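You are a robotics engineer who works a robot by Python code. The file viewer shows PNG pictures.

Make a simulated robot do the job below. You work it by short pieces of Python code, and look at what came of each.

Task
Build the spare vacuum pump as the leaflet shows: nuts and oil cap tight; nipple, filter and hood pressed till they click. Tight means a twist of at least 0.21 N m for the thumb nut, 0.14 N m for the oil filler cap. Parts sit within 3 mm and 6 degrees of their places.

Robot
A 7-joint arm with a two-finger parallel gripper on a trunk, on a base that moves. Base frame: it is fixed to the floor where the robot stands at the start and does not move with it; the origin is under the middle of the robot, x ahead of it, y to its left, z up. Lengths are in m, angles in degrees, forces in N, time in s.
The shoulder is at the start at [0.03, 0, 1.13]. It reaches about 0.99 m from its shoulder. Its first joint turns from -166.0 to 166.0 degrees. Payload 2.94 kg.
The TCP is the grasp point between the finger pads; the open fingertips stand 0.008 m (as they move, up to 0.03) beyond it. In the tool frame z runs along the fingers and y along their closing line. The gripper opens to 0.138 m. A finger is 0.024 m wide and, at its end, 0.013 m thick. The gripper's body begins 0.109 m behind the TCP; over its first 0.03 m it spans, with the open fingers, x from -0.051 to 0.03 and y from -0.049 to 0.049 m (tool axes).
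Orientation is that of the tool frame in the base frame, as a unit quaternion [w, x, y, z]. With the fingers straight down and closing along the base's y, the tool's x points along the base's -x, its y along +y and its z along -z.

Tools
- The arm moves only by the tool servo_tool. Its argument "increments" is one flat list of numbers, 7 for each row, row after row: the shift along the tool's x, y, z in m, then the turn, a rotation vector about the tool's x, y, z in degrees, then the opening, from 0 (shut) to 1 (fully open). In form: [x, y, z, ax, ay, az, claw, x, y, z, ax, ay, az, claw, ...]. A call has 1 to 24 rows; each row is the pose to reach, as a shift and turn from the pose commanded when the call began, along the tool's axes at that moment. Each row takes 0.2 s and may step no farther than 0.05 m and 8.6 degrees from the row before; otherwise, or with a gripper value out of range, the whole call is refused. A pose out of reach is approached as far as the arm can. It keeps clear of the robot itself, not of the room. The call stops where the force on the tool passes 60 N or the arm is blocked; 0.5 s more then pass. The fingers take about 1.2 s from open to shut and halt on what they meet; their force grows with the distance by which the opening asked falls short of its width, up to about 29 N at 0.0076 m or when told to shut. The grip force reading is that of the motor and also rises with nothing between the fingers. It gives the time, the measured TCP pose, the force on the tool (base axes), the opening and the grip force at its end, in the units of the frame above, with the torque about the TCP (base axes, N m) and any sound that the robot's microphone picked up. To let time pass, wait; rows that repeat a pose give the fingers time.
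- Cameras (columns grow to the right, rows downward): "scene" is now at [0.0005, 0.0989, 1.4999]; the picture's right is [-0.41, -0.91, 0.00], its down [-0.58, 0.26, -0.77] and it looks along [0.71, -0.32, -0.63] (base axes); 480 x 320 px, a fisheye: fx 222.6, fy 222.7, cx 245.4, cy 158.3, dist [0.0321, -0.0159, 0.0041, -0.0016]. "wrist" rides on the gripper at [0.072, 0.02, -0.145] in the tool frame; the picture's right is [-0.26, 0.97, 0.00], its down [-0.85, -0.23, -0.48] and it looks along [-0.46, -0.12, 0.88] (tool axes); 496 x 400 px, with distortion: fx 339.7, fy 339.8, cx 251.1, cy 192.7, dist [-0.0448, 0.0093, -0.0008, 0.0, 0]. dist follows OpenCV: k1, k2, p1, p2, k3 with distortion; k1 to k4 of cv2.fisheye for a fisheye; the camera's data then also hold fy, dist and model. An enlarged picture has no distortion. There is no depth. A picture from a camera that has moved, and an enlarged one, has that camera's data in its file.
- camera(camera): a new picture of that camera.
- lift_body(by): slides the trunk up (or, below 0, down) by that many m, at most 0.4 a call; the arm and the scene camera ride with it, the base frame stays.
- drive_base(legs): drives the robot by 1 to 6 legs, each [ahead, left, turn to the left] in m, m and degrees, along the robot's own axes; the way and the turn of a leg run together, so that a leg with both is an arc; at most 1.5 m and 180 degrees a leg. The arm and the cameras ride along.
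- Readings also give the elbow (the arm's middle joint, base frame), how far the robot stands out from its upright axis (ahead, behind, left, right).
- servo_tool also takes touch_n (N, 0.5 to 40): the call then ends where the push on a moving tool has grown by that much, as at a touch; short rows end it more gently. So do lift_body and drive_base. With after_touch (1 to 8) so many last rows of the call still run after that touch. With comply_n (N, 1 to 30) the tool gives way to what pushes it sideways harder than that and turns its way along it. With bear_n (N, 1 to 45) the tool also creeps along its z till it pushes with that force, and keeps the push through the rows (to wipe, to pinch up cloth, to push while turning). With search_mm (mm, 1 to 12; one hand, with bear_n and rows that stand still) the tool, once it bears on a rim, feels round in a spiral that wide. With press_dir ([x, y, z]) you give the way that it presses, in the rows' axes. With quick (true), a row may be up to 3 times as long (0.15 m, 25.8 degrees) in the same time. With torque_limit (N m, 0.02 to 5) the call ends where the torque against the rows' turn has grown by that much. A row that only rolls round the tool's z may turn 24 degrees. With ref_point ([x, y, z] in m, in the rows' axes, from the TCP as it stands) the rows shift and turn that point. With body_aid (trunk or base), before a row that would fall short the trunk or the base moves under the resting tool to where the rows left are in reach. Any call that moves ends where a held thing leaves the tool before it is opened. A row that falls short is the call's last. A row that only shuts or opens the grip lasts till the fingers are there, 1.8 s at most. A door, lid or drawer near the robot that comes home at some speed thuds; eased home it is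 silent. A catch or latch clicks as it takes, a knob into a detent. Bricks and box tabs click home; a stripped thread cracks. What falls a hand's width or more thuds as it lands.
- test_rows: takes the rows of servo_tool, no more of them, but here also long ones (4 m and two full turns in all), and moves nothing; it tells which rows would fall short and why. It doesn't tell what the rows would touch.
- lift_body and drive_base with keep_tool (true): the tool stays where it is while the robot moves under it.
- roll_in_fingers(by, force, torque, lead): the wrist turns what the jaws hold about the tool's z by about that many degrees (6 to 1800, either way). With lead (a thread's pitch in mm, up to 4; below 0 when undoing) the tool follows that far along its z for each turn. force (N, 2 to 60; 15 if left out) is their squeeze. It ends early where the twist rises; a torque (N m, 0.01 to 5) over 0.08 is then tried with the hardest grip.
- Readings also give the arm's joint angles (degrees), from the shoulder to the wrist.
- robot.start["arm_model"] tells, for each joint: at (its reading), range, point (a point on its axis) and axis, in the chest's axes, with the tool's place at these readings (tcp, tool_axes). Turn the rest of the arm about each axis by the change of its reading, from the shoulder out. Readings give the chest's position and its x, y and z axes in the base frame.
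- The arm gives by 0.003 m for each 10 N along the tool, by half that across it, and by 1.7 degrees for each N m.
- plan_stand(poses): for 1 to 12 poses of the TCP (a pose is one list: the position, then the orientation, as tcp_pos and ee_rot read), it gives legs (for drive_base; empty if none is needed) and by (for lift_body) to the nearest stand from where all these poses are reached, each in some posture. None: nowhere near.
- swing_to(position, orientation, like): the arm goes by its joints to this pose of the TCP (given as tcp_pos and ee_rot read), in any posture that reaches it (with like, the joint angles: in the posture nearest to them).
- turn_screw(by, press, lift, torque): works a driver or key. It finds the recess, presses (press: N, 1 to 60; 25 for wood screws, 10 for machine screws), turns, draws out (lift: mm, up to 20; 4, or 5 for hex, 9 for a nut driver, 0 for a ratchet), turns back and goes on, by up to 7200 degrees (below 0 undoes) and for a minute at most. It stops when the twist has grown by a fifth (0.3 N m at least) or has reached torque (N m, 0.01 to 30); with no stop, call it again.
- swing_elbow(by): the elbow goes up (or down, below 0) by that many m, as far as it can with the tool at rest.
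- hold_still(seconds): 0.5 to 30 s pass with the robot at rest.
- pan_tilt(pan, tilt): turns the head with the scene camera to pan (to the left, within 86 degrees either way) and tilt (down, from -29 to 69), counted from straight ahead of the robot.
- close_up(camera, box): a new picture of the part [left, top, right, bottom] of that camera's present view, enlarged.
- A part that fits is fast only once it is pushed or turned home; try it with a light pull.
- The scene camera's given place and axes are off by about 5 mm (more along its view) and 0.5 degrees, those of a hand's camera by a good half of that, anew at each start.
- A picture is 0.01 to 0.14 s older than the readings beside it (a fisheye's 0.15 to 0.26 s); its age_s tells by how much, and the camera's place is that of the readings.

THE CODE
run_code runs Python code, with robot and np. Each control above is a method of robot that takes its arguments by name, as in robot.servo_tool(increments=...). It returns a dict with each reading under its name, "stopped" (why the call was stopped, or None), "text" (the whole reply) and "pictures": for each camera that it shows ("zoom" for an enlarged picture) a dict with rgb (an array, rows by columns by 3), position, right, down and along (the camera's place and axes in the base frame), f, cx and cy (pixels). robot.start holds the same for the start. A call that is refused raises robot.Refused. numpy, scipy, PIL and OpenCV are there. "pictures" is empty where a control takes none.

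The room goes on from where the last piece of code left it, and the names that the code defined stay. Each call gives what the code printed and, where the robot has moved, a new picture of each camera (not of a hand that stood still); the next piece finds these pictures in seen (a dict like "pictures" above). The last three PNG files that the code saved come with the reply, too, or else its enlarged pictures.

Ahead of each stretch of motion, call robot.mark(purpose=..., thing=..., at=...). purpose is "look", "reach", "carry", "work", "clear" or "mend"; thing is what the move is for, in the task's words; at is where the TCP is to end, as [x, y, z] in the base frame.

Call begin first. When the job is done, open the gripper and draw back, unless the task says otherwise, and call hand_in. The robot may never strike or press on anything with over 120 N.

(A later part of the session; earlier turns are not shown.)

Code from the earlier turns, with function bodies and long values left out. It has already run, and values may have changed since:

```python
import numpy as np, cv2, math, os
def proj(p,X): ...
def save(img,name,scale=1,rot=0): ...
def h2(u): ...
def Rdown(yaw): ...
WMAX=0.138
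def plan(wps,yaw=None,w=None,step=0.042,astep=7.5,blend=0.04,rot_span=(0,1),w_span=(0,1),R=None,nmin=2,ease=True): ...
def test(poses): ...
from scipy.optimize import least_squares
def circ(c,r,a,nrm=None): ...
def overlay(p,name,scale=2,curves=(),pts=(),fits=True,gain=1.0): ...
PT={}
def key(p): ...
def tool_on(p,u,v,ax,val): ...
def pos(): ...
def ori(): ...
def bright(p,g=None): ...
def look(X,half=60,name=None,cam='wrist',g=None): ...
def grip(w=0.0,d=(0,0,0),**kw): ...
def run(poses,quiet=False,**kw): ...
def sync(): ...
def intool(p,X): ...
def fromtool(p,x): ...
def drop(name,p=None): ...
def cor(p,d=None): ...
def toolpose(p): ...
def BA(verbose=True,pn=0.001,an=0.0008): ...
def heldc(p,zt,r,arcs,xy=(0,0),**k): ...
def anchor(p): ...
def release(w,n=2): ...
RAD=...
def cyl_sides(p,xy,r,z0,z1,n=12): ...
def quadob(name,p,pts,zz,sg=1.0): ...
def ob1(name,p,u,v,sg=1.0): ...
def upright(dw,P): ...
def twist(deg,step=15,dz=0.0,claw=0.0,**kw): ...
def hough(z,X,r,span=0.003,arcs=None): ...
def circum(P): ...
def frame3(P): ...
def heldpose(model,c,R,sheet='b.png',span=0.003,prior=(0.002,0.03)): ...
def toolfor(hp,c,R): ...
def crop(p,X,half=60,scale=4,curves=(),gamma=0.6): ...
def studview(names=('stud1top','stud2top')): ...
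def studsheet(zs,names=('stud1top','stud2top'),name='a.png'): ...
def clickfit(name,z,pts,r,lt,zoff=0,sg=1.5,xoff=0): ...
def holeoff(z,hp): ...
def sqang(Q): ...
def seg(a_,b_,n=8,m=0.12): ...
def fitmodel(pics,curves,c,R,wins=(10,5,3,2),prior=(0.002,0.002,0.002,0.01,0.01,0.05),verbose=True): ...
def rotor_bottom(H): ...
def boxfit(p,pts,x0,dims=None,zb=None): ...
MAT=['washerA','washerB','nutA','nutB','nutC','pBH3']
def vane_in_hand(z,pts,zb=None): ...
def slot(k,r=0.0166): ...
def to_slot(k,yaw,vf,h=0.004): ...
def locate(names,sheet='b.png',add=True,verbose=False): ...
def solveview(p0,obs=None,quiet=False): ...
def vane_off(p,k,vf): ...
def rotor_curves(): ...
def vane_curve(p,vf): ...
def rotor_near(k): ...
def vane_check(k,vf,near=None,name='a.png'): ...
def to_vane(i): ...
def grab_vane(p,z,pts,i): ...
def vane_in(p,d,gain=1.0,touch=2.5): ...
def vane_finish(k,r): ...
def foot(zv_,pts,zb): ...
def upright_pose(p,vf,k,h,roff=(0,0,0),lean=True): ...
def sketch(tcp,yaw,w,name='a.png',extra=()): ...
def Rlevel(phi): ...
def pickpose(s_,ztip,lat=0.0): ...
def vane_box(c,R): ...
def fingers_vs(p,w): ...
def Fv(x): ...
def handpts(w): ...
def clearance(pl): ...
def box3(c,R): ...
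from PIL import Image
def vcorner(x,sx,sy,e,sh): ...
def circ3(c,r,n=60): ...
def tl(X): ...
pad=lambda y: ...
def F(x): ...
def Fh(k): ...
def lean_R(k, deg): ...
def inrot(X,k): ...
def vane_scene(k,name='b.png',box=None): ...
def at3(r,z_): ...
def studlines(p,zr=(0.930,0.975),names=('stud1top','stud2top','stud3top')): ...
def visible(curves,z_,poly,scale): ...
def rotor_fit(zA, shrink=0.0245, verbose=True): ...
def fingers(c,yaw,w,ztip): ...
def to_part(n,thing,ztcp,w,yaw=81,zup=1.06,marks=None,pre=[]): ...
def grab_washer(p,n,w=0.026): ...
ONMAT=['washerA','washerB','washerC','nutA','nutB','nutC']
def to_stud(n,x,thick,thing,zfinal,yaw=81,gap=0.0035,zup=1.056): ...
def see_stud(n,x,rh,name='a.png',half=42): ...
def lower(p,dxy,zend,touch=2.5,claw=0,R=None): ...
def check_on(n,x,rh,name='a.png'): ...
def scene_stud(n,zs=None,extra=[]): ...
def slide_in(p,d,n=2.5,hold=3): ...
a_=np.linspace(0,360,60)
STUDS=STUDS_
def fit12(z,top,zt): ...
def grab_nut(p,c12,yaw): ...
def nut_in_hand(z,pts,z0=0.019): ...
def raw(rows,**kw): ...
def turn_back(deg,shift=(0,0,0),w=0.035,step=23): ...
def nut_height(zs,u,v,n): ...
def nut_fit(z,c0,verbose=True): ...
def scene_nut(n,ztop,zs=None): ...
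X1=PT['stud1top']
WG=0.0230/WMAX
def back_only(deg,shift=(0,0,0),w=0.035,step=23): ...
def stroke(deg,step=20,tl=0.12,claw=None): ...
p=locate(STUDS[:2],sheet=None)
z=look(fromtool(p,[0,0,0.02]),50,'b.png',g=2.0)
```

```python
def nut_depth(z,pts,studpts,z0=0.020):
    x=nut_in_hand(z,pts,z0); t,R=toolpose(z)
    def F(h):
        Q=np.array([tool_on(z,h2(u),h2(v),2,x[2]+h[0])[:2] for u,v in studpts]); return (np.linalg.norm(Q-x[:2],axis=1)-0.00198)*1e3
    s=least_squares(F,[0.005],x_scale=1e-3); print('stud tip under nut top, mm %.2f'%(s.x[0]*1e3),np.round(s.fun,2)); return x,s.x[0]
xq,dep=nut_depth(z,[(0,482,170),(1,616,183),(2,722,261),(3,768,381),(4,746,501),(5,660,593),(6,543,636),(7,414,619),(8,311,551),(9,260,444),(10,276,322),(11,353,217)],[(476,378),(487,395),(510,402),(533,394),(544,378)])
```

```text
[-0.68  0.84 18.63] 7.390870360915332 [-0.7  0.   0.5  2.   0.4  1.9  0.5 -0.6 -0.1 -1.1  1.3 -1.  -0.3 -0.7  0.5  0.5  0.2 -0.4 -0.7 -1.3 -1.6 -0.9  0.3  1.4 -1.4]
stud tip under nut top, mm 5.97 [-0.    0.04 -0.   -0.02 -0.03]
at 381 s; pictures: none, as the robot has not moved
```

```python
r=raw([[-0.0006,0.0006,0.0008,0,0,0,0.031/WMAX]])
r=stroke(240)
if not r['stopped']:
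    r=turn_back(240,shift=(0,0,0.001))
    p=sync(); z=look(fromtool(p,[0,0,0.02]),50,'b.png',g=2.0)
```

```text
t 381.6 stop: None | pos [0.8149, 0.1646, 1.0188] yaw 106.8 tilt [ 0.14 -0.39] | F [-1.0, 0.1, -0.8] M [-0.01, 0.0, -0.01] | w 0.0307 g 0.1 | q [-34.8, 23.9, 2.7, 97.5, -1.8, 58.8, -78.9] el [0.5379, 0.0208, 1.4418]
   >> joints allow a turn about the tool's z of: [300.0, -100.0]
t 382.3 stop: None | pos [0.8154, 0.1661, 1.019] yaw 106.8 tilt [ 0.3  -0.37] | F [0.3, 1.1, 0.0] M [0.0, -0.06, 0.03] | w 0.0276 g 13.9 | q [-34.7, 23.8, 2.7, 97.7, -1.7, 58.6, -79.0] el [0.5324, 0.0201, 1.4433]
   >> mean force: [0.79, 0.8, 0.23]
   >> joints allow a turn about the tool's z of: [300.0, -100.0]
t 385.2 stop: None | pos [0.8149, 0.1643, 1.0191] yaw -133.1 tilt [-0.18 -0.45] | F [2.4, -1.8, 0.9] M [-0.01, -0.02, 0.01] | w 0.0276 g 13.9 | q [-71.6, 31.2, -47.0, 97.6, 25.0, 62.5, 139.8] el [0.4941, 0.1143, 1.4272]
   >> joints allow a turn about the tool's z of: [60.0, -360.0]
t 388.5 stop: None | pos [0.8146, 0.1643, 1.0171] yaw 107.2 tilt [-0.11 -0.34] | F [-0.1, -0.6, 1.1] M [-0.01, 0.01, 0.04] | w 0.0353 g 0.0 | q [-34.0, 23.9, 3.6, 97.8, -2.0, 58.5, -79.1] el [0.5342, 0.019, 1.4488]
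   >> joints allow a turn about the tool's z of: [300.0, -140.0]
at 388 s; pictures: scene, wrist, b.png
```

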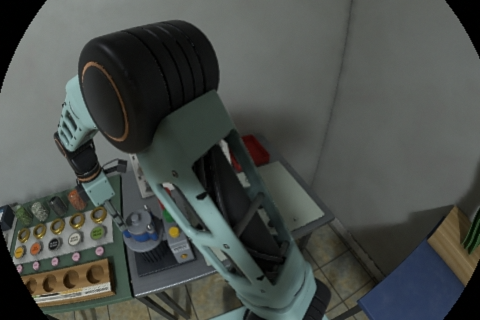

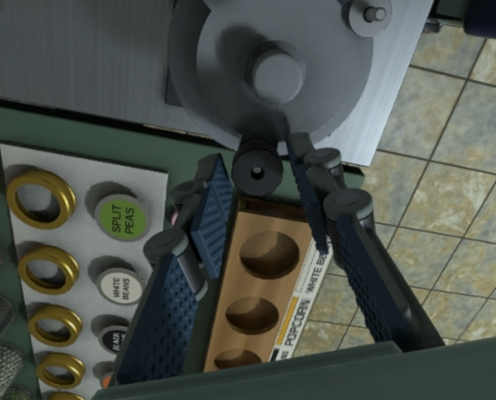

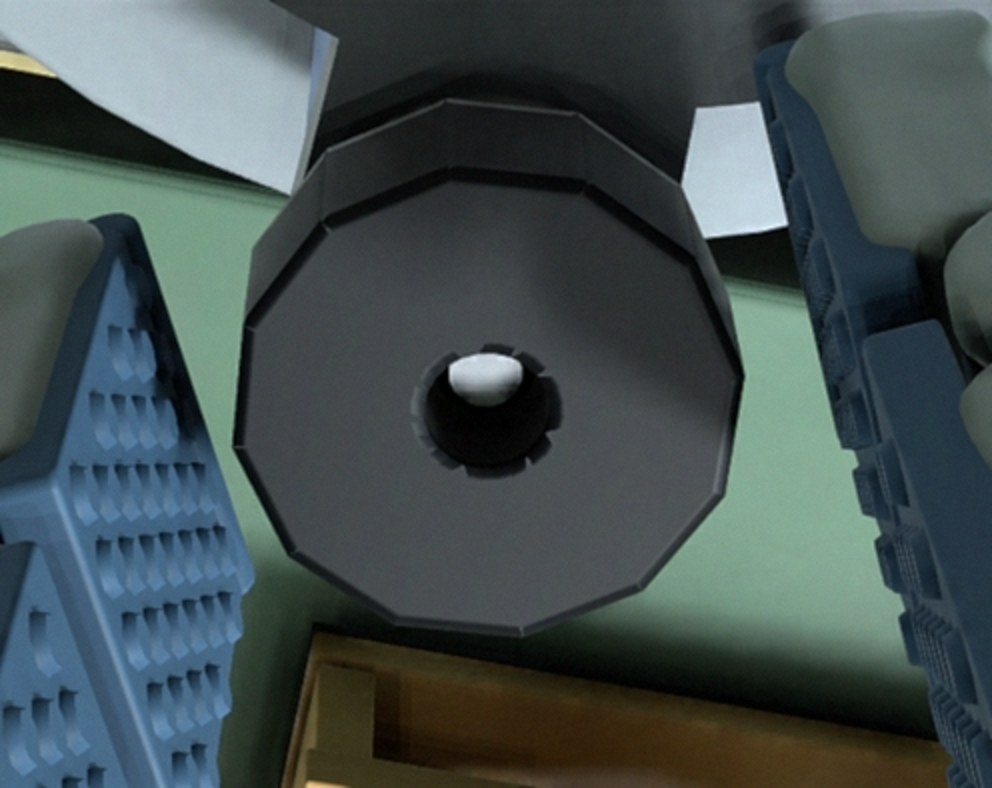

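```python
xq,dep=nut_depth(z,[(0,450,168),(1,585,179),(2,696,256),(3,744,378),(4,725,497),(5,641,590),(6,524,636),(7,395,623),(8,288,555),(9,233,448),(10,244,327),(11,321,219)],[(449,377),(460,399),(485,407),(510,399),(522,377)],z0=0.0186)
```

```text
[ 0.3  -0.35 17.25] 6.1835876775091645 [-0.9  0.3  0.7  1.9 -0.3  1.7  0.6 -1.8 -0.1 -1.   1.2 -0.2 -0.4 -0.2 -0.3  0.1  0.1  0.  -0.5 -0.8 -0.5 -1.5  0.3  1.1 -1.3]
stud tip under nut top, mm 5.20 [ 0.05  0.05 -0.04  0.    0.01]
at 388 s; pictures: none, as the robot has not moved
```

```python
r=stroke(240)
if not r['stopped']:
    r=turn_back(240,shift=(0,0,0.0003))
    r=stroke(240,step=15)
    if not r['stopped']: r=turn_back(240,shift=(0,0,0.0006))
p=sync(); z=look(fromtool(p,[0,0,0.02]),50,'b.png',g=2.0)
```

```text
t 389.4 stop: None | pos [0.8153, 0.1648, 1.0177] yaw 106.8 tilt [ 0.12 -0.23] | F [1.0, 0.6, -0.5] M [0.0, -0.04, -0.03] | w 0.0282 g 13.9 | q [-34.1, 24.0, 3.5, 97.8, -1.9, 58.4, -78.8] el [0.5353, 0.0184, 1.4454]
   >> mean force: [0.94, 0.39, 0.0]
   >> joints allow a turn about the tool's z of: [300.0, -140.0]
t 392.3 stop: None | pos [0.8157, 0.1633, 1.0162] yaw -133.2 tilt [ 0.15 -0.06] | F [-0.7, -2.9, 0.1] M [-0.08, -0.01, 0.02] | w 0.0282 g 14.2 | q [-71.6, 31.2, -47.1, 98.0, 25.4, 62.1, 139.6] el [0.4968, 0.1157, 1.4251]
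   >> joints allow a turn about the tool's z of: [60.0, -360.0]
t 395.6 stop: None | pos [0.8162, 0.1637, 1.0167] yaw 107.2 tilt [-0.07 -0.09] | F [0.5, -0.6, -0.2] M [-0.03, 0.03, 0.03] | w 0.0354 g 0.1 | q [-34.5, 23.9, 2.7, 97.9, -1.3, 58.2, -79.7] el [0.5356, 0.0202, 1.4436]
   >> joints allow a turn about the tool's z of: [300.0, -140.0]
t 396.3 stop: None | pos [0.8158, 0.1649, 1.0164] yaw 107.4 tilt [-0.14 -0.18] | F [-2.2, -1.2, 0.2] M [-0.01, -0.01, 0.0] | w 0.0259 g 8.5 | q [-34.5, 24.0, 2.7, 97.8, -1.3, 58.3, -79.7] el [0.5338, 0.0194, 1.4447]
   >> mean force: [0.17, 0.04, -0.03]
   >> joints allow a turn about the tool's z of: [300.0, -140.0]
t 400.0 stop: None | pos [0.8158, 0.1651, 1.0159] yaw -133.2 tilt [-0.15  0.06] | F [2.2, -1.4, -0.1] M [0.03, -0.02, 0.02] | w 0.0259 g 8.5 | q [-71.6, 31.3, -47.1, 97.8, 25.4, 62.3, 139.4] el [0.4939, 0.1177, 1.4266]
   >> joints allow a turn about the tool's z of: [60.0, -360.0]
t 403.3 stop: None | pos [0.8154, 0.1649, 1.0161] yaw 107.1 tilt [-0.14 -0.18] | F [-0.6, 0.2, 0.1] M [0.02, 0.04, 0.01] | w 0.0349 g 0.0 | q [-34.9, 24.0, 2.2, 97.8, -1.1, 58.4, -79.6] el [0.5346, 0.0191, 1.4403]
   >> joints allow a turn about the tool's z of: [300.0, -140.0]
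at 403 s; pictures: scene, wrist, b.png
```

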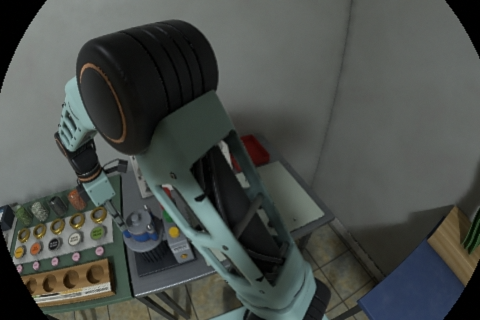

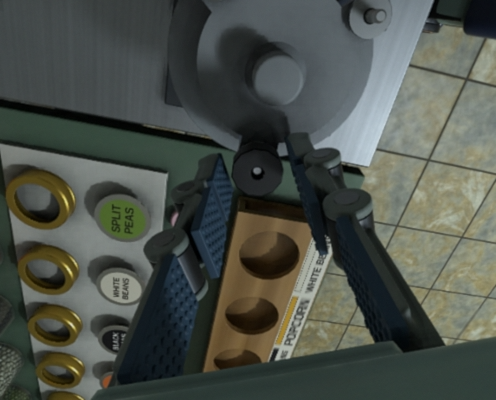

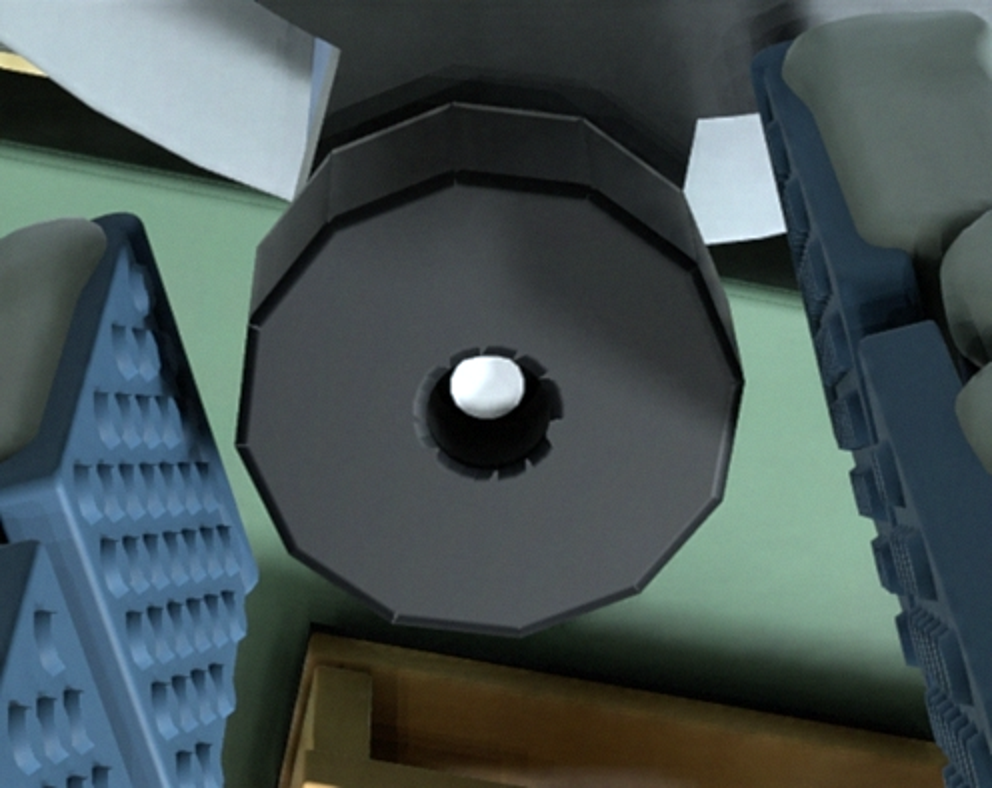

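```python
xq,dep=nut_depth(z,[(0,456,171),(1,589,184),(2,698,261),(3,745,382),(4,724,500),(5,638,593),(6,521,637),(7,392,622),(8,288,553),(9,235,446),(10,248,326),(11,327,219)],[(451,386),(462,410),(487,419),(512,410),(524,386)],z0=0.0183)
r=stroke(240,step=10,claw=0.0215/WMAX)
```

```text
[-0.13 -0.39 17.99] 7.037709007516254 [-1.2 -0.1  0.9  1.5 -0.   1.8  0.3 -1.2 -0.3 -0.4  1.4 -0.4 -0.2 -0.2  0.3  0.3  0.   0.1 -0.6 -0.9 -0.6 -1.7 -0.1  1.2 -0.3]
stud tip under nut top, mm 3.88 [ 0.02  0.01 -0.01 -0.01  0.03]
t 404.3 stop: None | pos [0.8158, 0.1649, 1.016] yaw 107.2 tilt [-0.07 -0.09] | F [1.8, 1.7, -0.5] M [0.0, -0.01, 0.02] | w 0.0279 g 16.5 | q [-34.9, 23.9, 2.2, 97.8, -1.1, 58.4, -79.8] el [0.5346, 0.0191, 1.4403]
   >> mean force: [1.15, 0.51, 0.16]
   >> joints allow a turn about the tool's z of: [300.0, -140.0]
t 409.0 stop: stopped in row 18: the torque grew by the amount asked; the commanded pose is now the measured one | pos [0.8146, 0.1649, 1.0164] yaw -59.7 tilt [-0.31 -0.08] | F [0.1, 1.2, 0.0] M [-0.01, 0.04, -0.06] | w 0.0258 g 14.6 | q [-59.2, 26.7, -29.4, 97.7, 14.8, 59.8, 74.5] el [0.512, 0.0762, 1.4355]
   >> joints allow a turn about the tool's z of: [130.0, -300.0]
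   >> stopped in row 18: the torque grew by the amount asked; the commanded pose is now the measured one
at 409 s; pictures: scene, wrist
```

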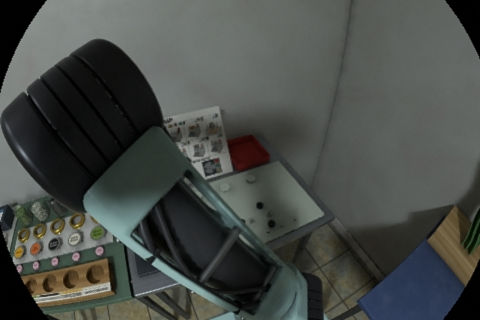

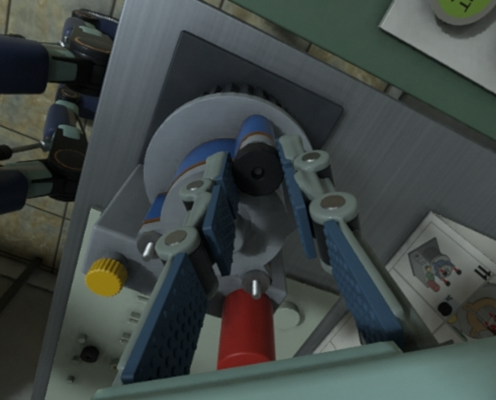

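```python
r=raw([[0,0,0,0,0,0,0]])
r=raw([[0,0,0,0,0,3*k,0] for k in range(1,21)],torque_limit=0.32)
print(r['text'])
```

```text
t 409.6 stop: None | pos [0.8146, 0.1649, 1.0164] yaw -59.8 tilt [-0.37 -0.18] | F [0.2, -1.1, 0.3] M [0.04, -0.06, 0.0] | w 0.0258 g 28.5 | q [-59.1, 26.7, -29.4, 97.6, 14.8, 59.9, 74.5] el [0.512, 0.0762, 1.4355]
   >> mean force: [0.1, -0.14, 0.12]
   >> joints allow a turn about the tool's z of: [130.0, -300.0]
t 415.7 stop: stopped in row 12: the torque grew by the amount asked; the commanded pose is now the measured one | pos [0.8149, 0.1649, 1.0163] yaw -92.3 tilt [-0.33 -0.16] | F [-0.8, -0.8, -0.3] M [0.05, 0.07, -0.21] | w 0.0258 g 27.7 | q [-63.6, 28.1, -35.6, 97.6, 18.4, 60.6, 104.1] el [0.5064, 0.0889, 1.4344]
   >> joints allow a turn about the tool's z of: [100.0, -340.0]
   >> stopped in row 12: the torque grew by the amount asked; the commanded pose is now the measured one
clock: 415.7
tcp_pos: [0.8149, 0.1649, 1.0163]
ee_rot: [-0.001, 0.721, 0.693, -0.003]
wrist_force: [-0.8, -0.8, -0.3]
moment: [0.05, 0.07, -0.21]
gripper_width: 0.0258
grip_force: 27.7
joint angles: [-63.6, 28.1, -35.6, 97.6, 18.4, 60.6, 104.1]
elbow: [0.5064, 0.0889, 1.4344]
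joints allow a turn about the tool's z of: [100.0, -340.0]
trunk travel left (down, up): [-0.349, 0.105]
robot x, y, heading: [0.3463, -0.0522, -10.0]
stands out: [0.478, 0.283, 0.393, 0.283]
chest position: [0.3454, -0.0501, 1.1278]
chest axes: [[0.9845, -0.1752, 0.0], [0.1752, 0.9845, 0.0], [0.0, 0.0, 1.0]]
head pan, tilt: [-24.2, 39.3]
stopped in row 12: the torque grew by the amount asked; the commanded pose is now the measured one
at 416 s; pictures: scene, wrist
```

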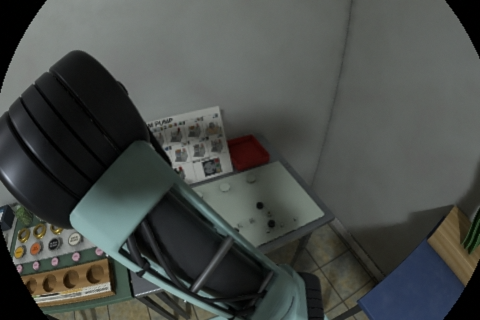

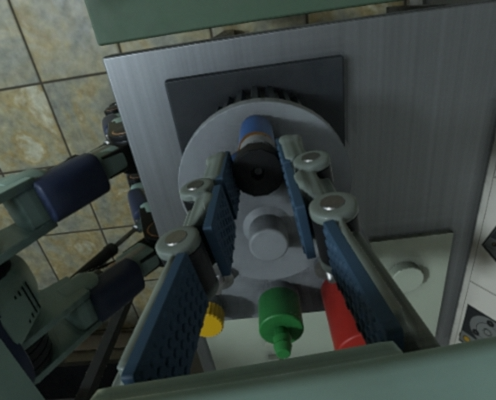

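```python
robot.mark(purpose='clear',thing='thumb nut',at=list(pos()+[0,0,0.045]))
r=grip(0.036)
p=sync(); z=look(fromtool(p,[0,0,0.02]),50,'t.png',g=2.0); zn3=z
X=PT['nutB']; p0=pos(); G=np.array([X[0],X[1],0.843])
pl=plan([[p0[0],p0[1],1.06],[0.785,-0.085,1.056],[X[0],X[1],0.93],G],yaw=10,w=0.042,w_span=(0.2,0.7),rot_span=(0.1,0.85),blend=[0.02,0.045,0.03])
print(len(pl)); test(pl)
```

```text
t 416.3 stop: None | pos [0.815, 0.1649, 1.0164] yaw -91.8 tilt [-0.32  0.01] | F [0.5, -0.5, 0.1] M [0.01, 0.01, -0.01] | w 0.0362 g 0.0 | q [-63.5, 28.0, -35.5, 97.6, 18.3, 60.6, 103.7] el [0.5044, 0.0878, 1.4314]
   >> mean force: [0.1, -0.04, -0.1]
   >> joints allow a turn about the tool's z of: [100.0, -340.0]
21
every row is in reach
at 416 s; pictures: scene, wrist, t.png
```

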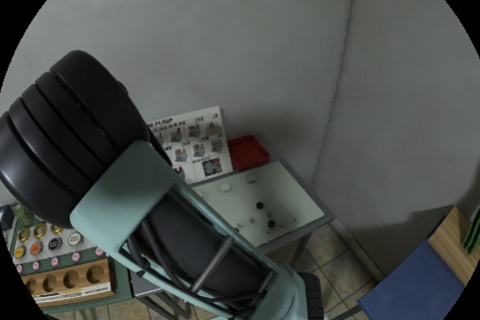

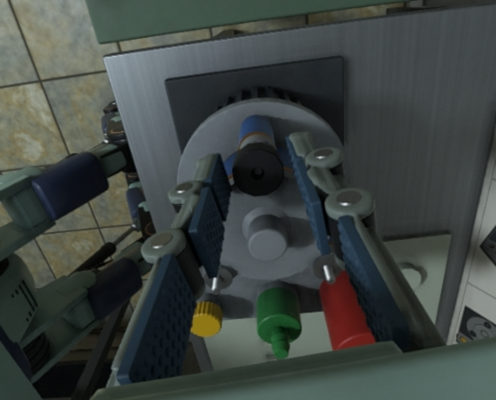

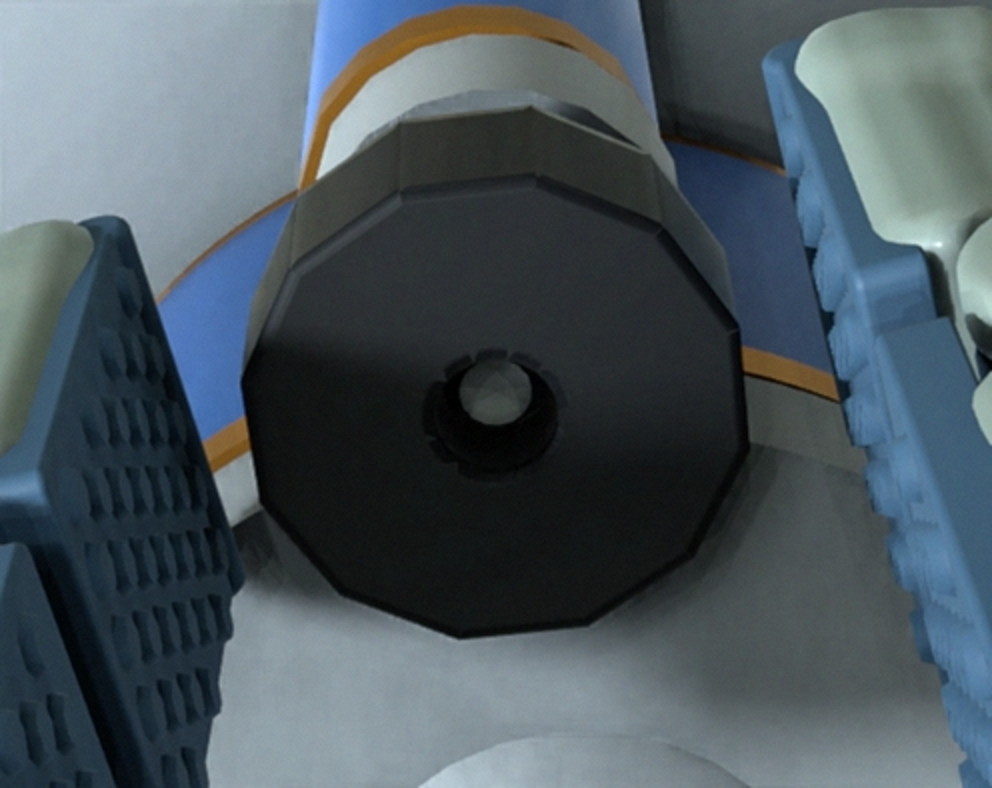

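```python
xq,dep=nut_depth(z,[(0,537,174),(1,664,226),(2,740,328),(3,750,449),(4,697,556),(5,590,627),(6,461,639),(7,340,595),(8,260,502),(9,242,384),(10,288,269),(11,398,191)],[(459,392),(470,416),(495,425),(520,416),(532,392)],z0=0.0185)
robot.mark(purpose='reach',thing='thumb nut',at=list(G))
r=run(pl)
p=locate(['nutB','nutC'],sheet=None); print('part in tool',np.round(intool(p,X)*1e3,2)); z=look(X,50,'a.png')
save(scene_nut('stud3top',0.9973),'c.png')
```

```text
[-0.44  0.03 17.92] 22.864569584077195 [-0.2  0.4 -0.8 -0.3  0.3 -0.7  0.6 -0.4 -1.1  0.5 -0.6 -0.4 -0.2  0.6  0.6  0.4  0.2  0.5 -0.6 -0.3  1.2 -0.3  0.6 -0.  -0.6]
stud tip under nut top, mm 3.60 [ 0.06  0.04 -0.   -0.03 -0.02]
t 421.0 stop: None | pos [0.7618, -0.3083, 0.8401] yaw 10.0 tilt [-0.02  0.23] | F [0.0, 0.0, -0.3] M [-0.01, 0.05, -0.01] | w 0.041 g 0.1 | q [5.6, 39.9, -21.8, 110.2, 25.1, 34.5, -63.9] el [0.616, -0.1353, 1.3821]
   >> joints allow a turn about the tool's z of: [270.0, -180.0]
  marks ['nutB']
view: tool [ 0.7621 -0.3083  0.8417] yaw 10.06 tilt [0.18 0.06] corr mm [ 0.02 -0.7  -0.05] sd [0.16 0.17 1.  ] res [0.]
part in tool [ 1.74  2.48 19.05]
at 421 s; pictures: scene, wrist, s.png, a.png, c.png
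```

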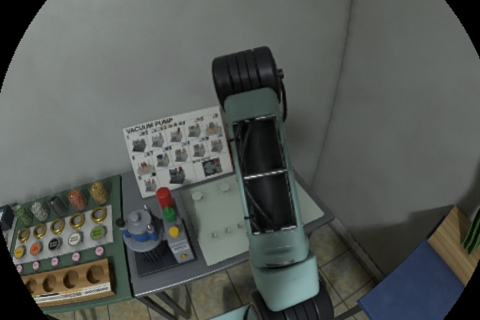

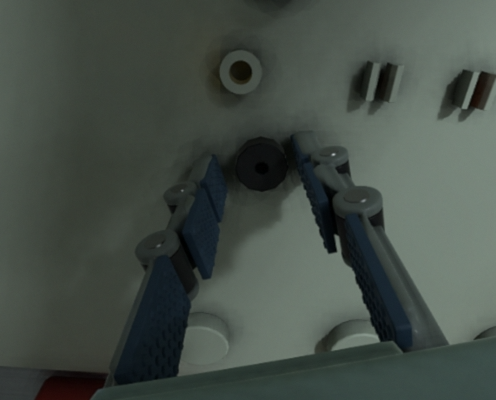

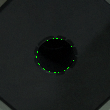

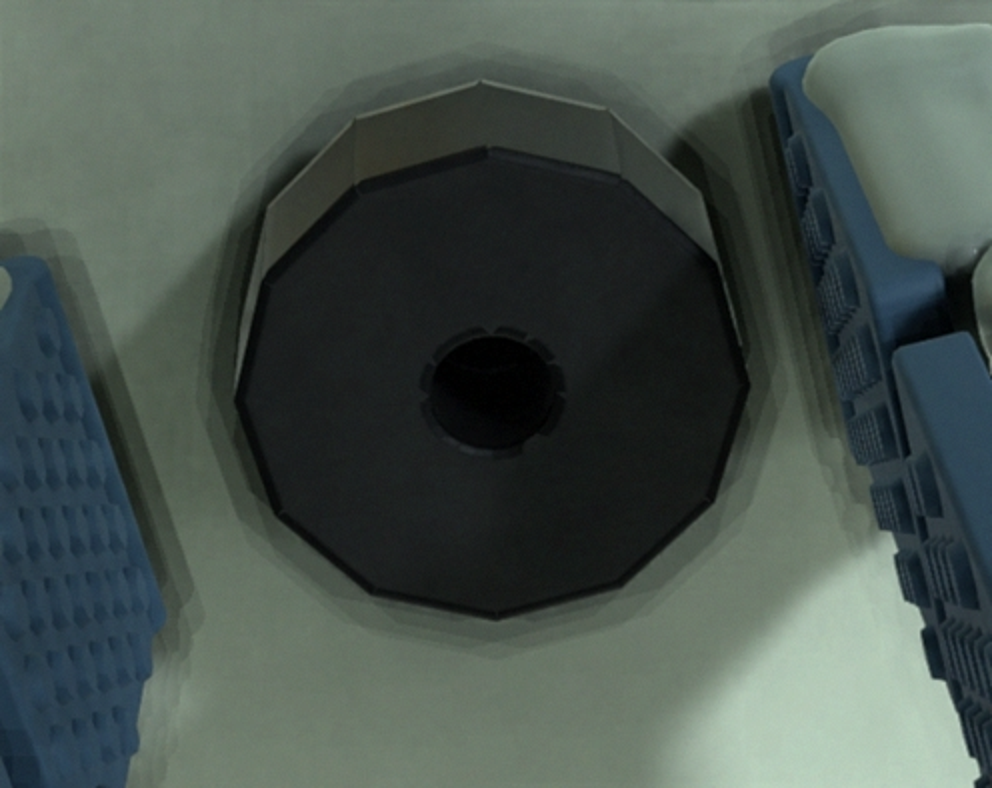

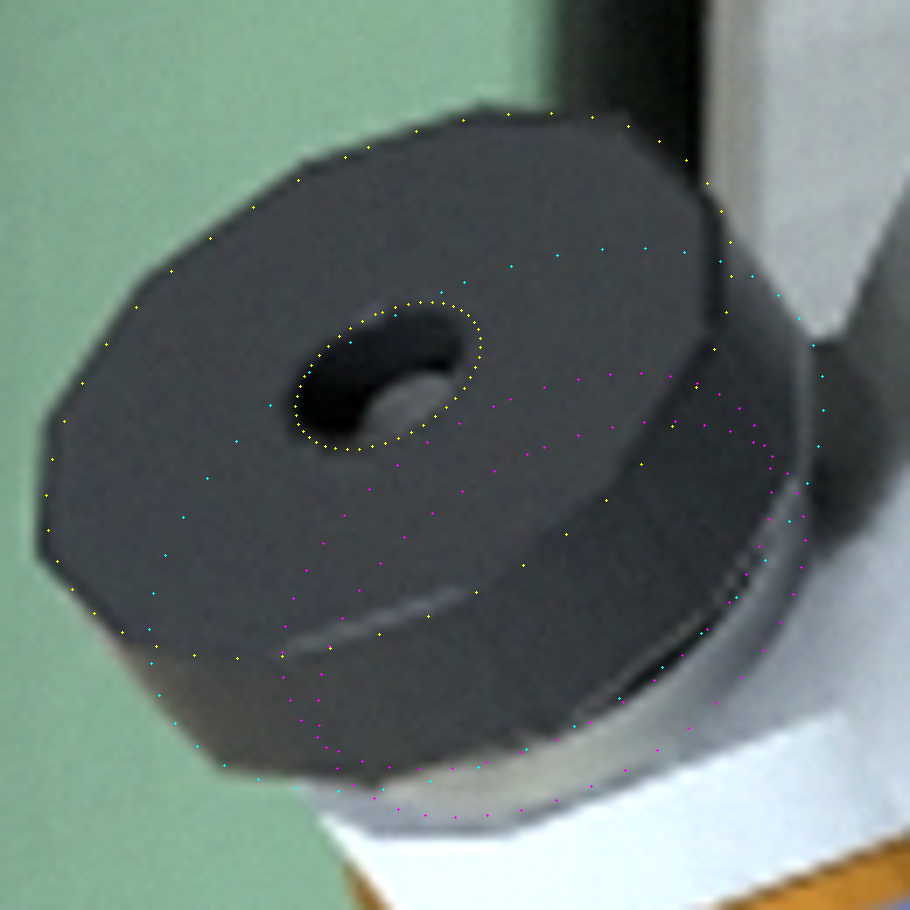

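```python
p,z,xn=grab_nut(p,PT['nutB'][:2]+[0.0003,-0.0003],11)
save(bright(z,2.0),'a.png',2)
```

```text
t 422.5 stop: None | pos [0.7593, -0.3048, 0.8408] yaw 11.0 tilt [-0.09 -0.24] | F [-0.3, 0.1, 0.0] M [0.02, 0.03, -0.01] | w 0.0269 g 29.2 | q [4.9, 39.6, -21.9, 110.9, 24.5, 34.0, -64.0] el [0.6149, -0.1361, 1.3872]
   >> joints allow a turn about the tool's z of: [270.0, -180.0]
held: tool xyz mm [-0.5  -0.18 20.26] d 6.79 res 0.18 inl 0.92
at 423 s; pictures: scene, wrist, a.png
```

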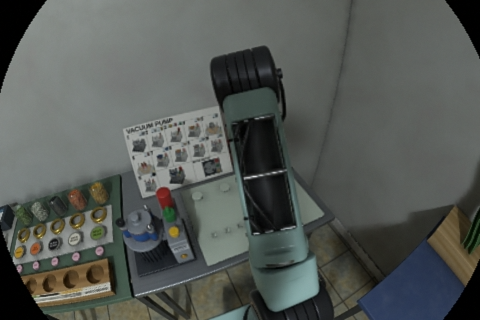

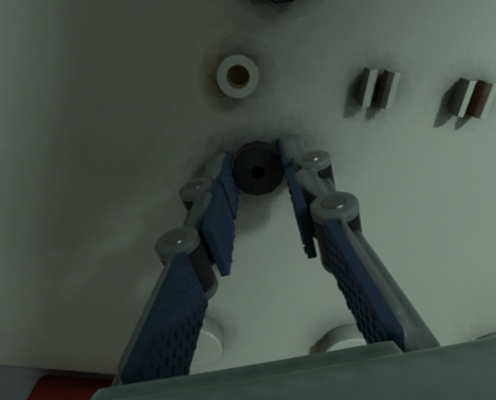

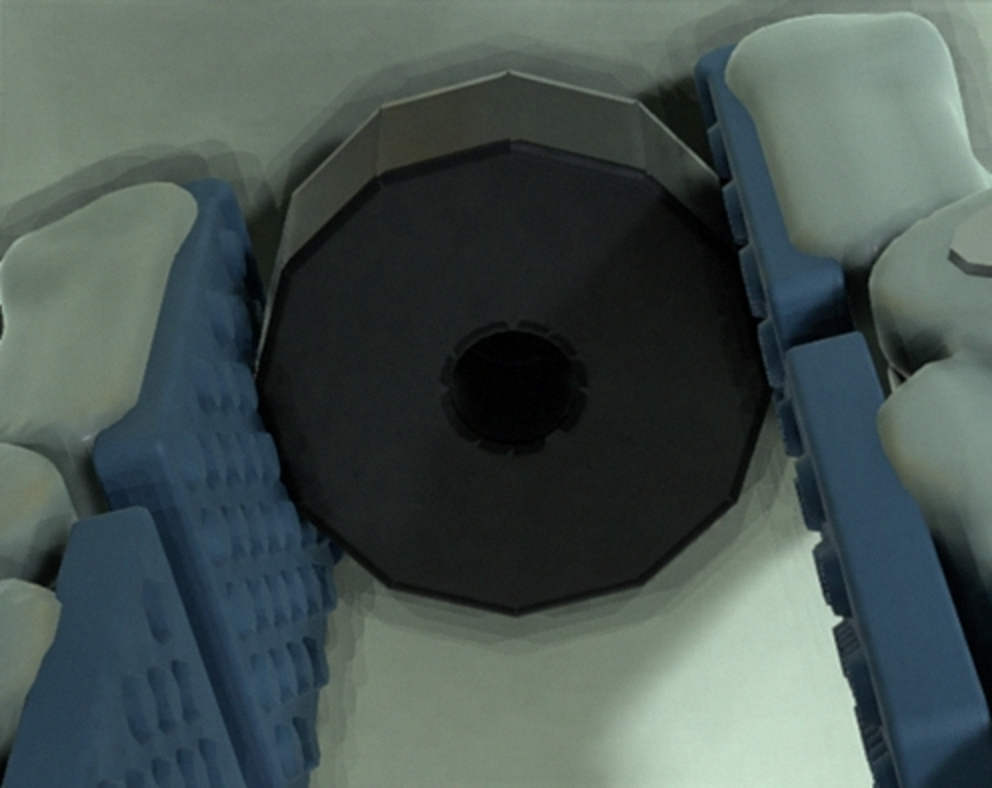

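```python
xn=nut_in_hand(z,[(0,511,139),(1,647,169),(3,771,388),(4,736,501),(5,641,583),(6,516,617),(7,388,587),(9,255,391),(10,284,268),(11,377,176)],z0=0.0188)
xn=xn+[-0.0001,0,0.0003]
ONMAT.remove('nutB'); MAT.remove('nutB')
X=PT['stud2top']; Rt=Rdown(103); T=X+[0,0,0.0035+0.016]-Rt@xn; p0=pos()
pl=plan([[p0[0],p0[1],0.96],[0.80,-0.12,1.064],[T[0],T[1],1.064],T],R=Rt,blend=[0.05,0.04,0.015],rot_span=(0.1,0.88)); print(len(pl)); test(pl)
robot.mark(purpose='carry',thing='thumb nut',at=[X[0],X[1],1.016])
r=run(pl)
p=locate(['stud1top'],sheet='b.png'); c=fromtool(p,xn); print('nut - stud',np.round((c-X)*1e3,2))
z=look(c-[0,0,0.012],50)
overlay(z,'a.png',gain=1.5,curves=[circ(c,0.0033,a_),circ([X[0],X[1],0.9815],0.010,a_),circ(X,0.002,a_)])
zs3=look(X+[0,0,0.0],18,'c.png',cam='scene')
```

```text
[ 0.09 -0.01 18.68] 14.14539597313384 [ 0.5  0.6 -0.2  1.8  1.5 -2.3 -0.2 -0.3 -0.1  0.7 -0.7 -0.7  0.2  0.2 -1.  -0.5 -0.5  0.4  0.4  0.1 -0.1]
18
every row is in reach
t 426.5 stop: None | pos [0.8375, 0.0784, 1.0315] yaw 103.2 tilt [0.23 0.11] | F [0.5, -0.4, 0.2] M [0.0, -0.01, 0.0] | w 0.0269 g 28.4 | q [-27.2, 21.1, -1.2, 99.3, 0.5, 59.4, -87.6] el [0.5287, -0.0097, 1.4518]
   >> joints allow a turn about the tool's z of: [310.0, -90.0]
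  marks ['stud1top']
view: tool [0.8388 0.0772 1.0337] yaw 103.24 tilt [0.37 0.08] corr mm [ 0.21 -1.   -0.15] sd [0.4  0.2  0.94] res [0.1]
nut - stud [-0.69  2.35 20.71]
at 427 s; pictures: scene, wrist, b.png, a.png, c.png
```

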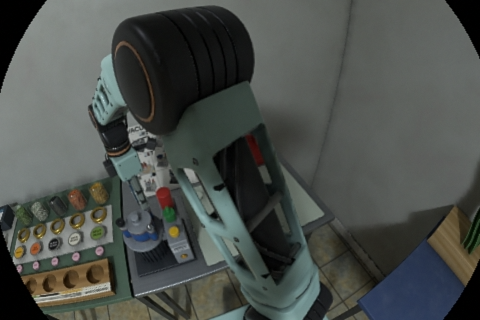

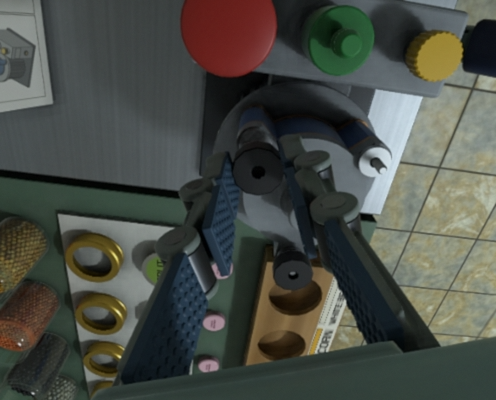

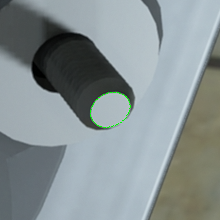

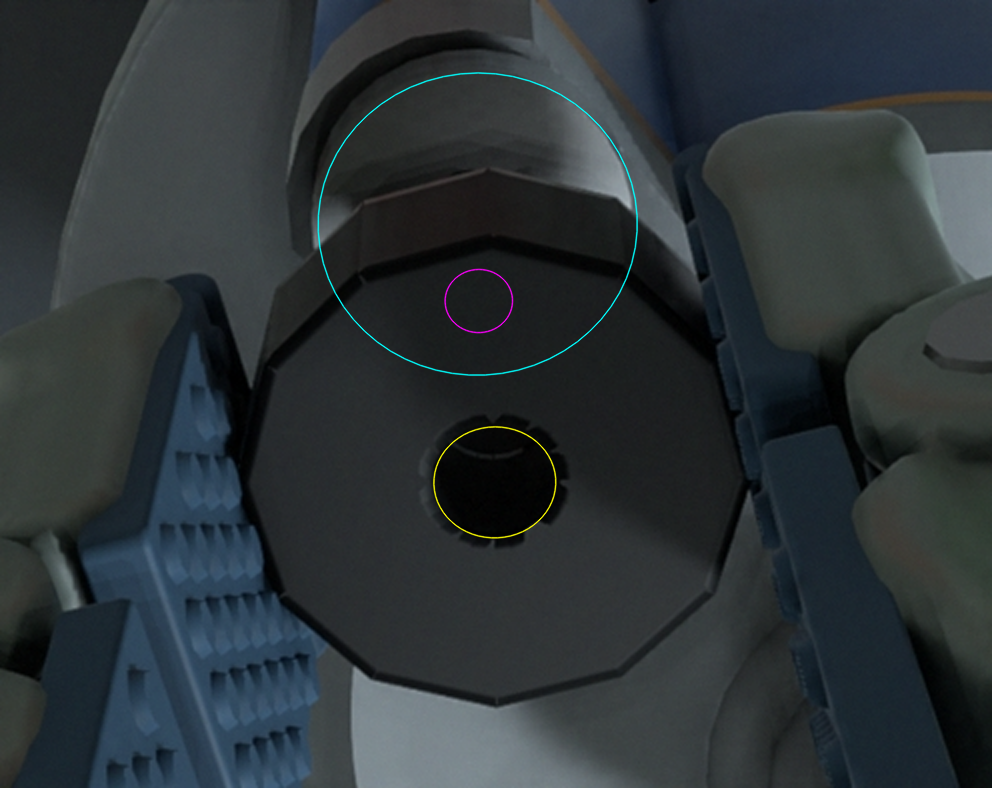

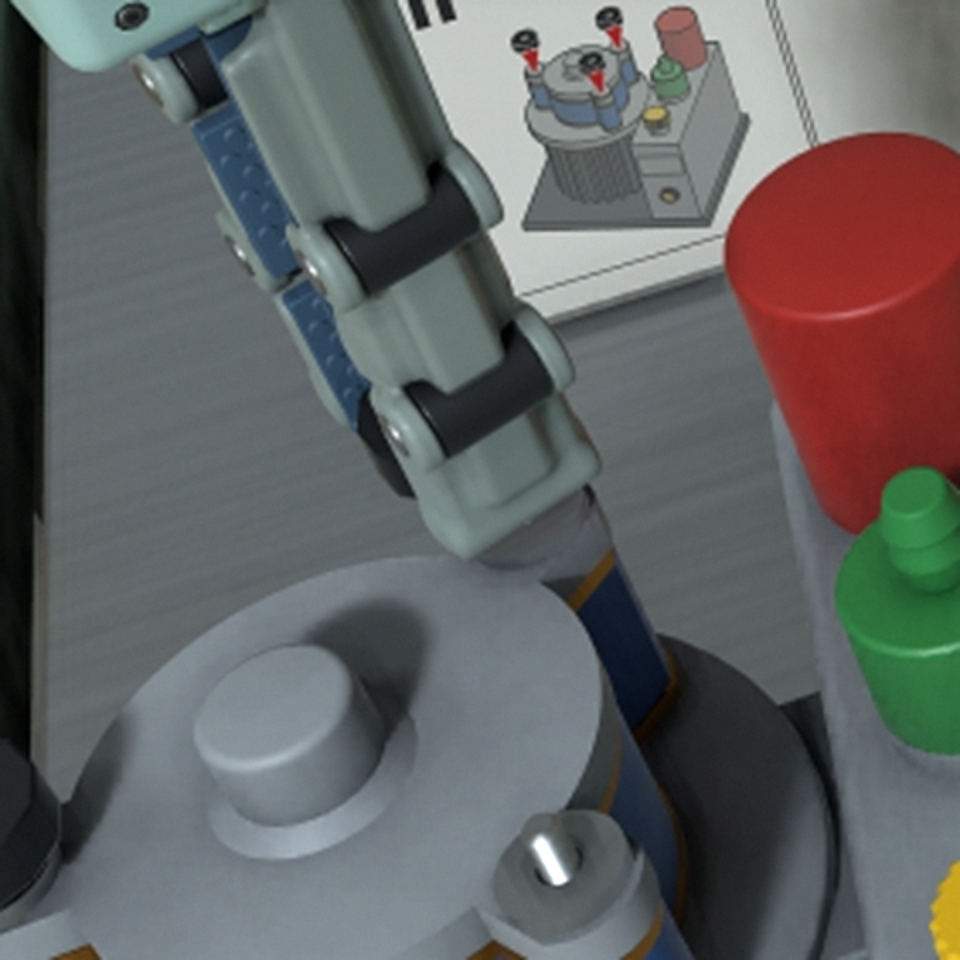

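```python
PT['nut3']=np.array([*PT['stud3top'][:2],0.9975]); RAD['nut3']=0.0033
p=locate(['stud1top','nut3'],sheet='b.png',verbose=True); c=fromtool(p,xn); print('nut - stud',np.round((c-X)*1e3,2))
q=look(PT['nut3'],42); overlay(q,'a.png',gain=2,curves=[circ(PT['nut3'],0.0033,a_),circ(PT['nut3']-[0,0,0.0005],0.01394,a_)])
```

```text
stud1top d 3.99 inl 1.00 sc 0.97 dxy [0.04 0.02] 
   nut3 d 6.82 inl 0.97 sc 0.95 dxy [0.33 0.03] 
  marks ['stud1top', 'nut3']
view: tool [0.8385 0.0775 1.0333] yaw 103.28 tilt [0.38 0.1 ] corr mm [ 0.46 -1.01  0.31] sd [0.2  0.19 0.27] res [0.9 1. ]
nut - stud [-0.94  2.61 20.31]
at 427 s; pictures: b.png, a.png
```

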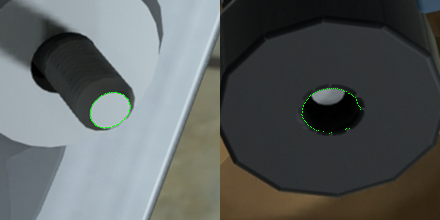

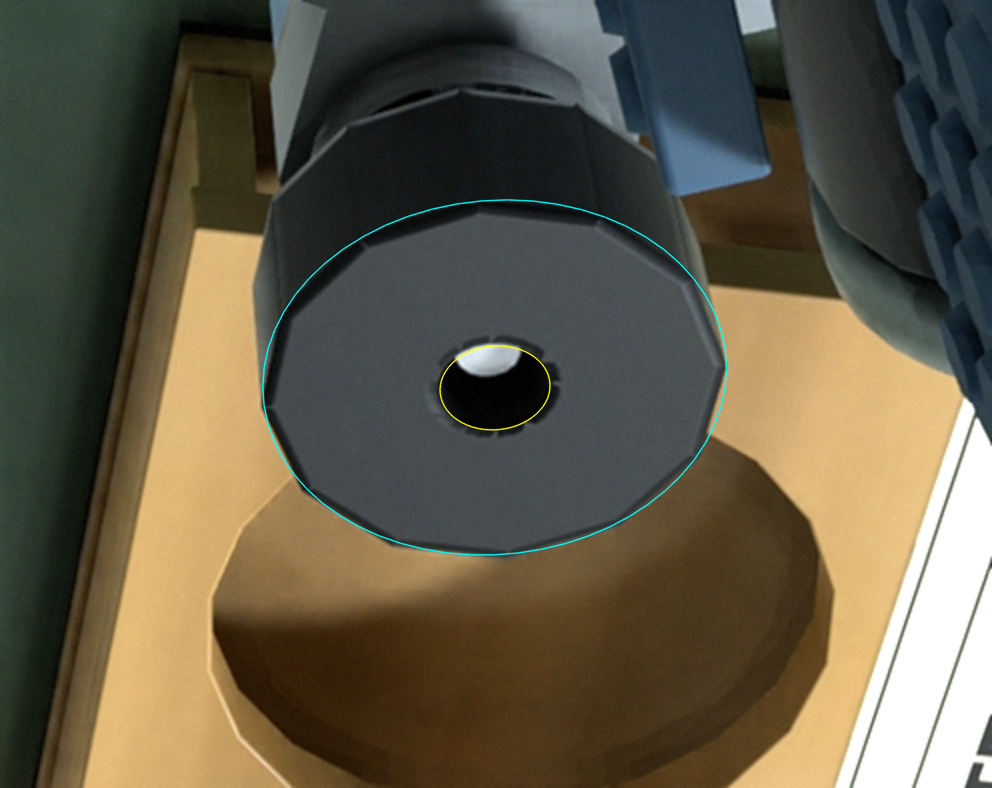

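```python
def nut_down(p,dxy,marks,n):
    anchor(p); p0=pos(); b=p0+[dxy[0],dxy[1],0]; zc=PT[n][2]+0.0080+xn[2]
    zz=[b[2]-q for q in (0.0006,0.002,0.004,0.0065)]+list(np.arange(b[2]-0.0095,zc-0.004,-0.0025))
    r=run([((p0+b)/2,ori(),0)]+[([b[0],b[1],q],ori(),0) for q in zz],touch_n=3)
    p=locate(marks,sheet=None); c=fromtool(p,xn); print('nut - stud',np.round((c-PT[n])*1e3,2))
    z=look(c-[0,0,0.012],50); overlay(z,'a.png',gain=1.5,curves=[circ(c,0.0033,a_),circ(PT[n],0.002,a_)]); return p,z,c
p,z,c=nut_down(p,(0.0004,-0.0024),['stud1top','nut3'],'stud2top')
```

```text
t 428.9 stop: stopped in row 8: the force on the tool changed by as much as was asked; the commanded pose now lies on the row's line, as far along as the tool got | pos [0.8387, 0.0744, 1.0204] yaw 103.2 tilt [0.3 0.2] | F [0.5, -0.9, -1.0] M [0.02, -0.02, 0.01] | w 0.026 g 28.7 | q [-26.7, 22.0, -1.2, 100.1, 0.5, 57.6, -88.0] el [0.5337, -0.006, 1.4501]
   >> joints allow a turn about the tool's z of: [310.0, -90.0]
   >> stopped in row 8: the force on the tool changed by as much as was asked; the commanded pose now lies on the row's line, as far along as the tool got
  marks ['stud1top', 'nut3']
view: tool [0.8398 0.0744 1.0208] yaw 103.29 tilt [0.3  0.12] corr mm [-0.07 -0.39  1.22] sd [0.2  0.19 0.27] res [1.2 1.5]
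nut - stud [ 0.26 -0.46  7.84]
at 429 s; pictures: scene, wrist, s.png, a.png
```

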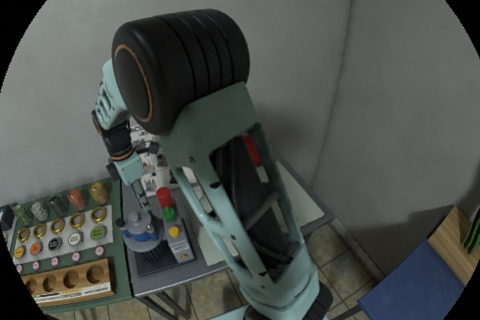

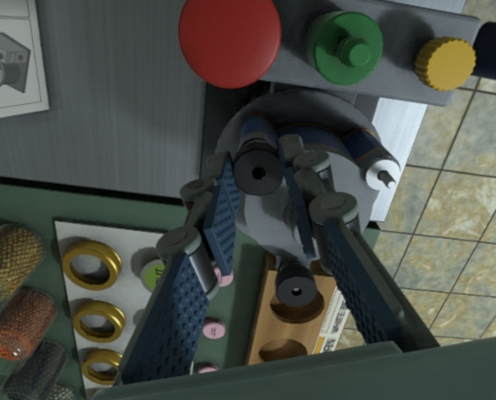

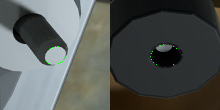

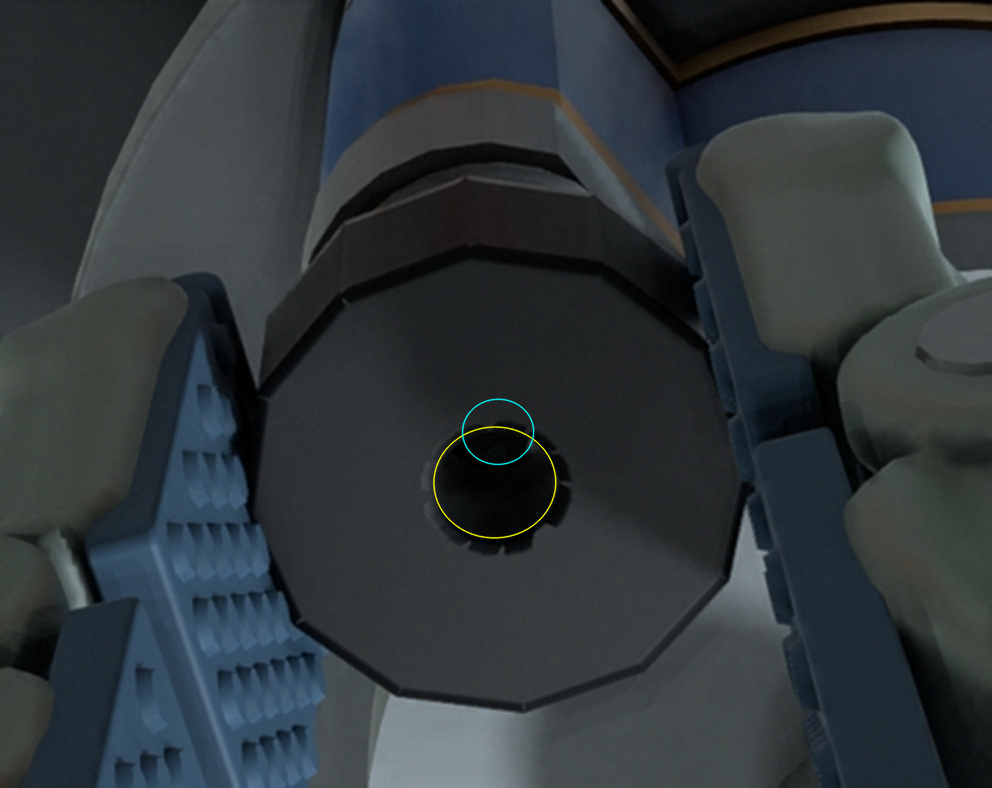

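```python
robot.mark(purpose='work',thing='thumb nut',at=[X[0],X[1],1.016])
r=twist(280,step=20,bear_n=3,torque_limit=0.15)
if not r['stopped']:
    r=turn_back(300,shift=(0,0,0.0))
p=sync(); z=look(fromtool(p,[0,0,0.02]),50,'b.png',g=2.0)
```

```text
t 432.1 stop: None | pos [0.8391, 0.0747, 1.0198] yaw -177.0 tilt [0. 0.] | F [0.2, 0.1, 2.7] M [0.05, 0.13, 0.02] | w 0.026 g 29.0 | q [-65.2, 31.3, -52.7, 100.0, 27.8, 62.5, 170.2] el [0.5138, 0.0959, 1.4247]
   >> joints allow a turn about the tool's z of: [30.0, -360.0]
t 436.1 stop: None | pos [0.8384, 0.0757, 1.0182] yaw 123.2 tilt [-0.05  0.16] | F [0.5, -0.3, -1.1] M [0.0, 0.0, 0.0] | w 0.0352 g 0.1 | q [-19.8, 22.3, 7.5, 100.2, -3.3, 57.6, -104.8] el [0.5396, -0.0225, 1.4459]
   >> joints allow a turn about the tool's z of: [330.0, -110.0]
at 436 s; pictures: scene, wrist, b.png
```

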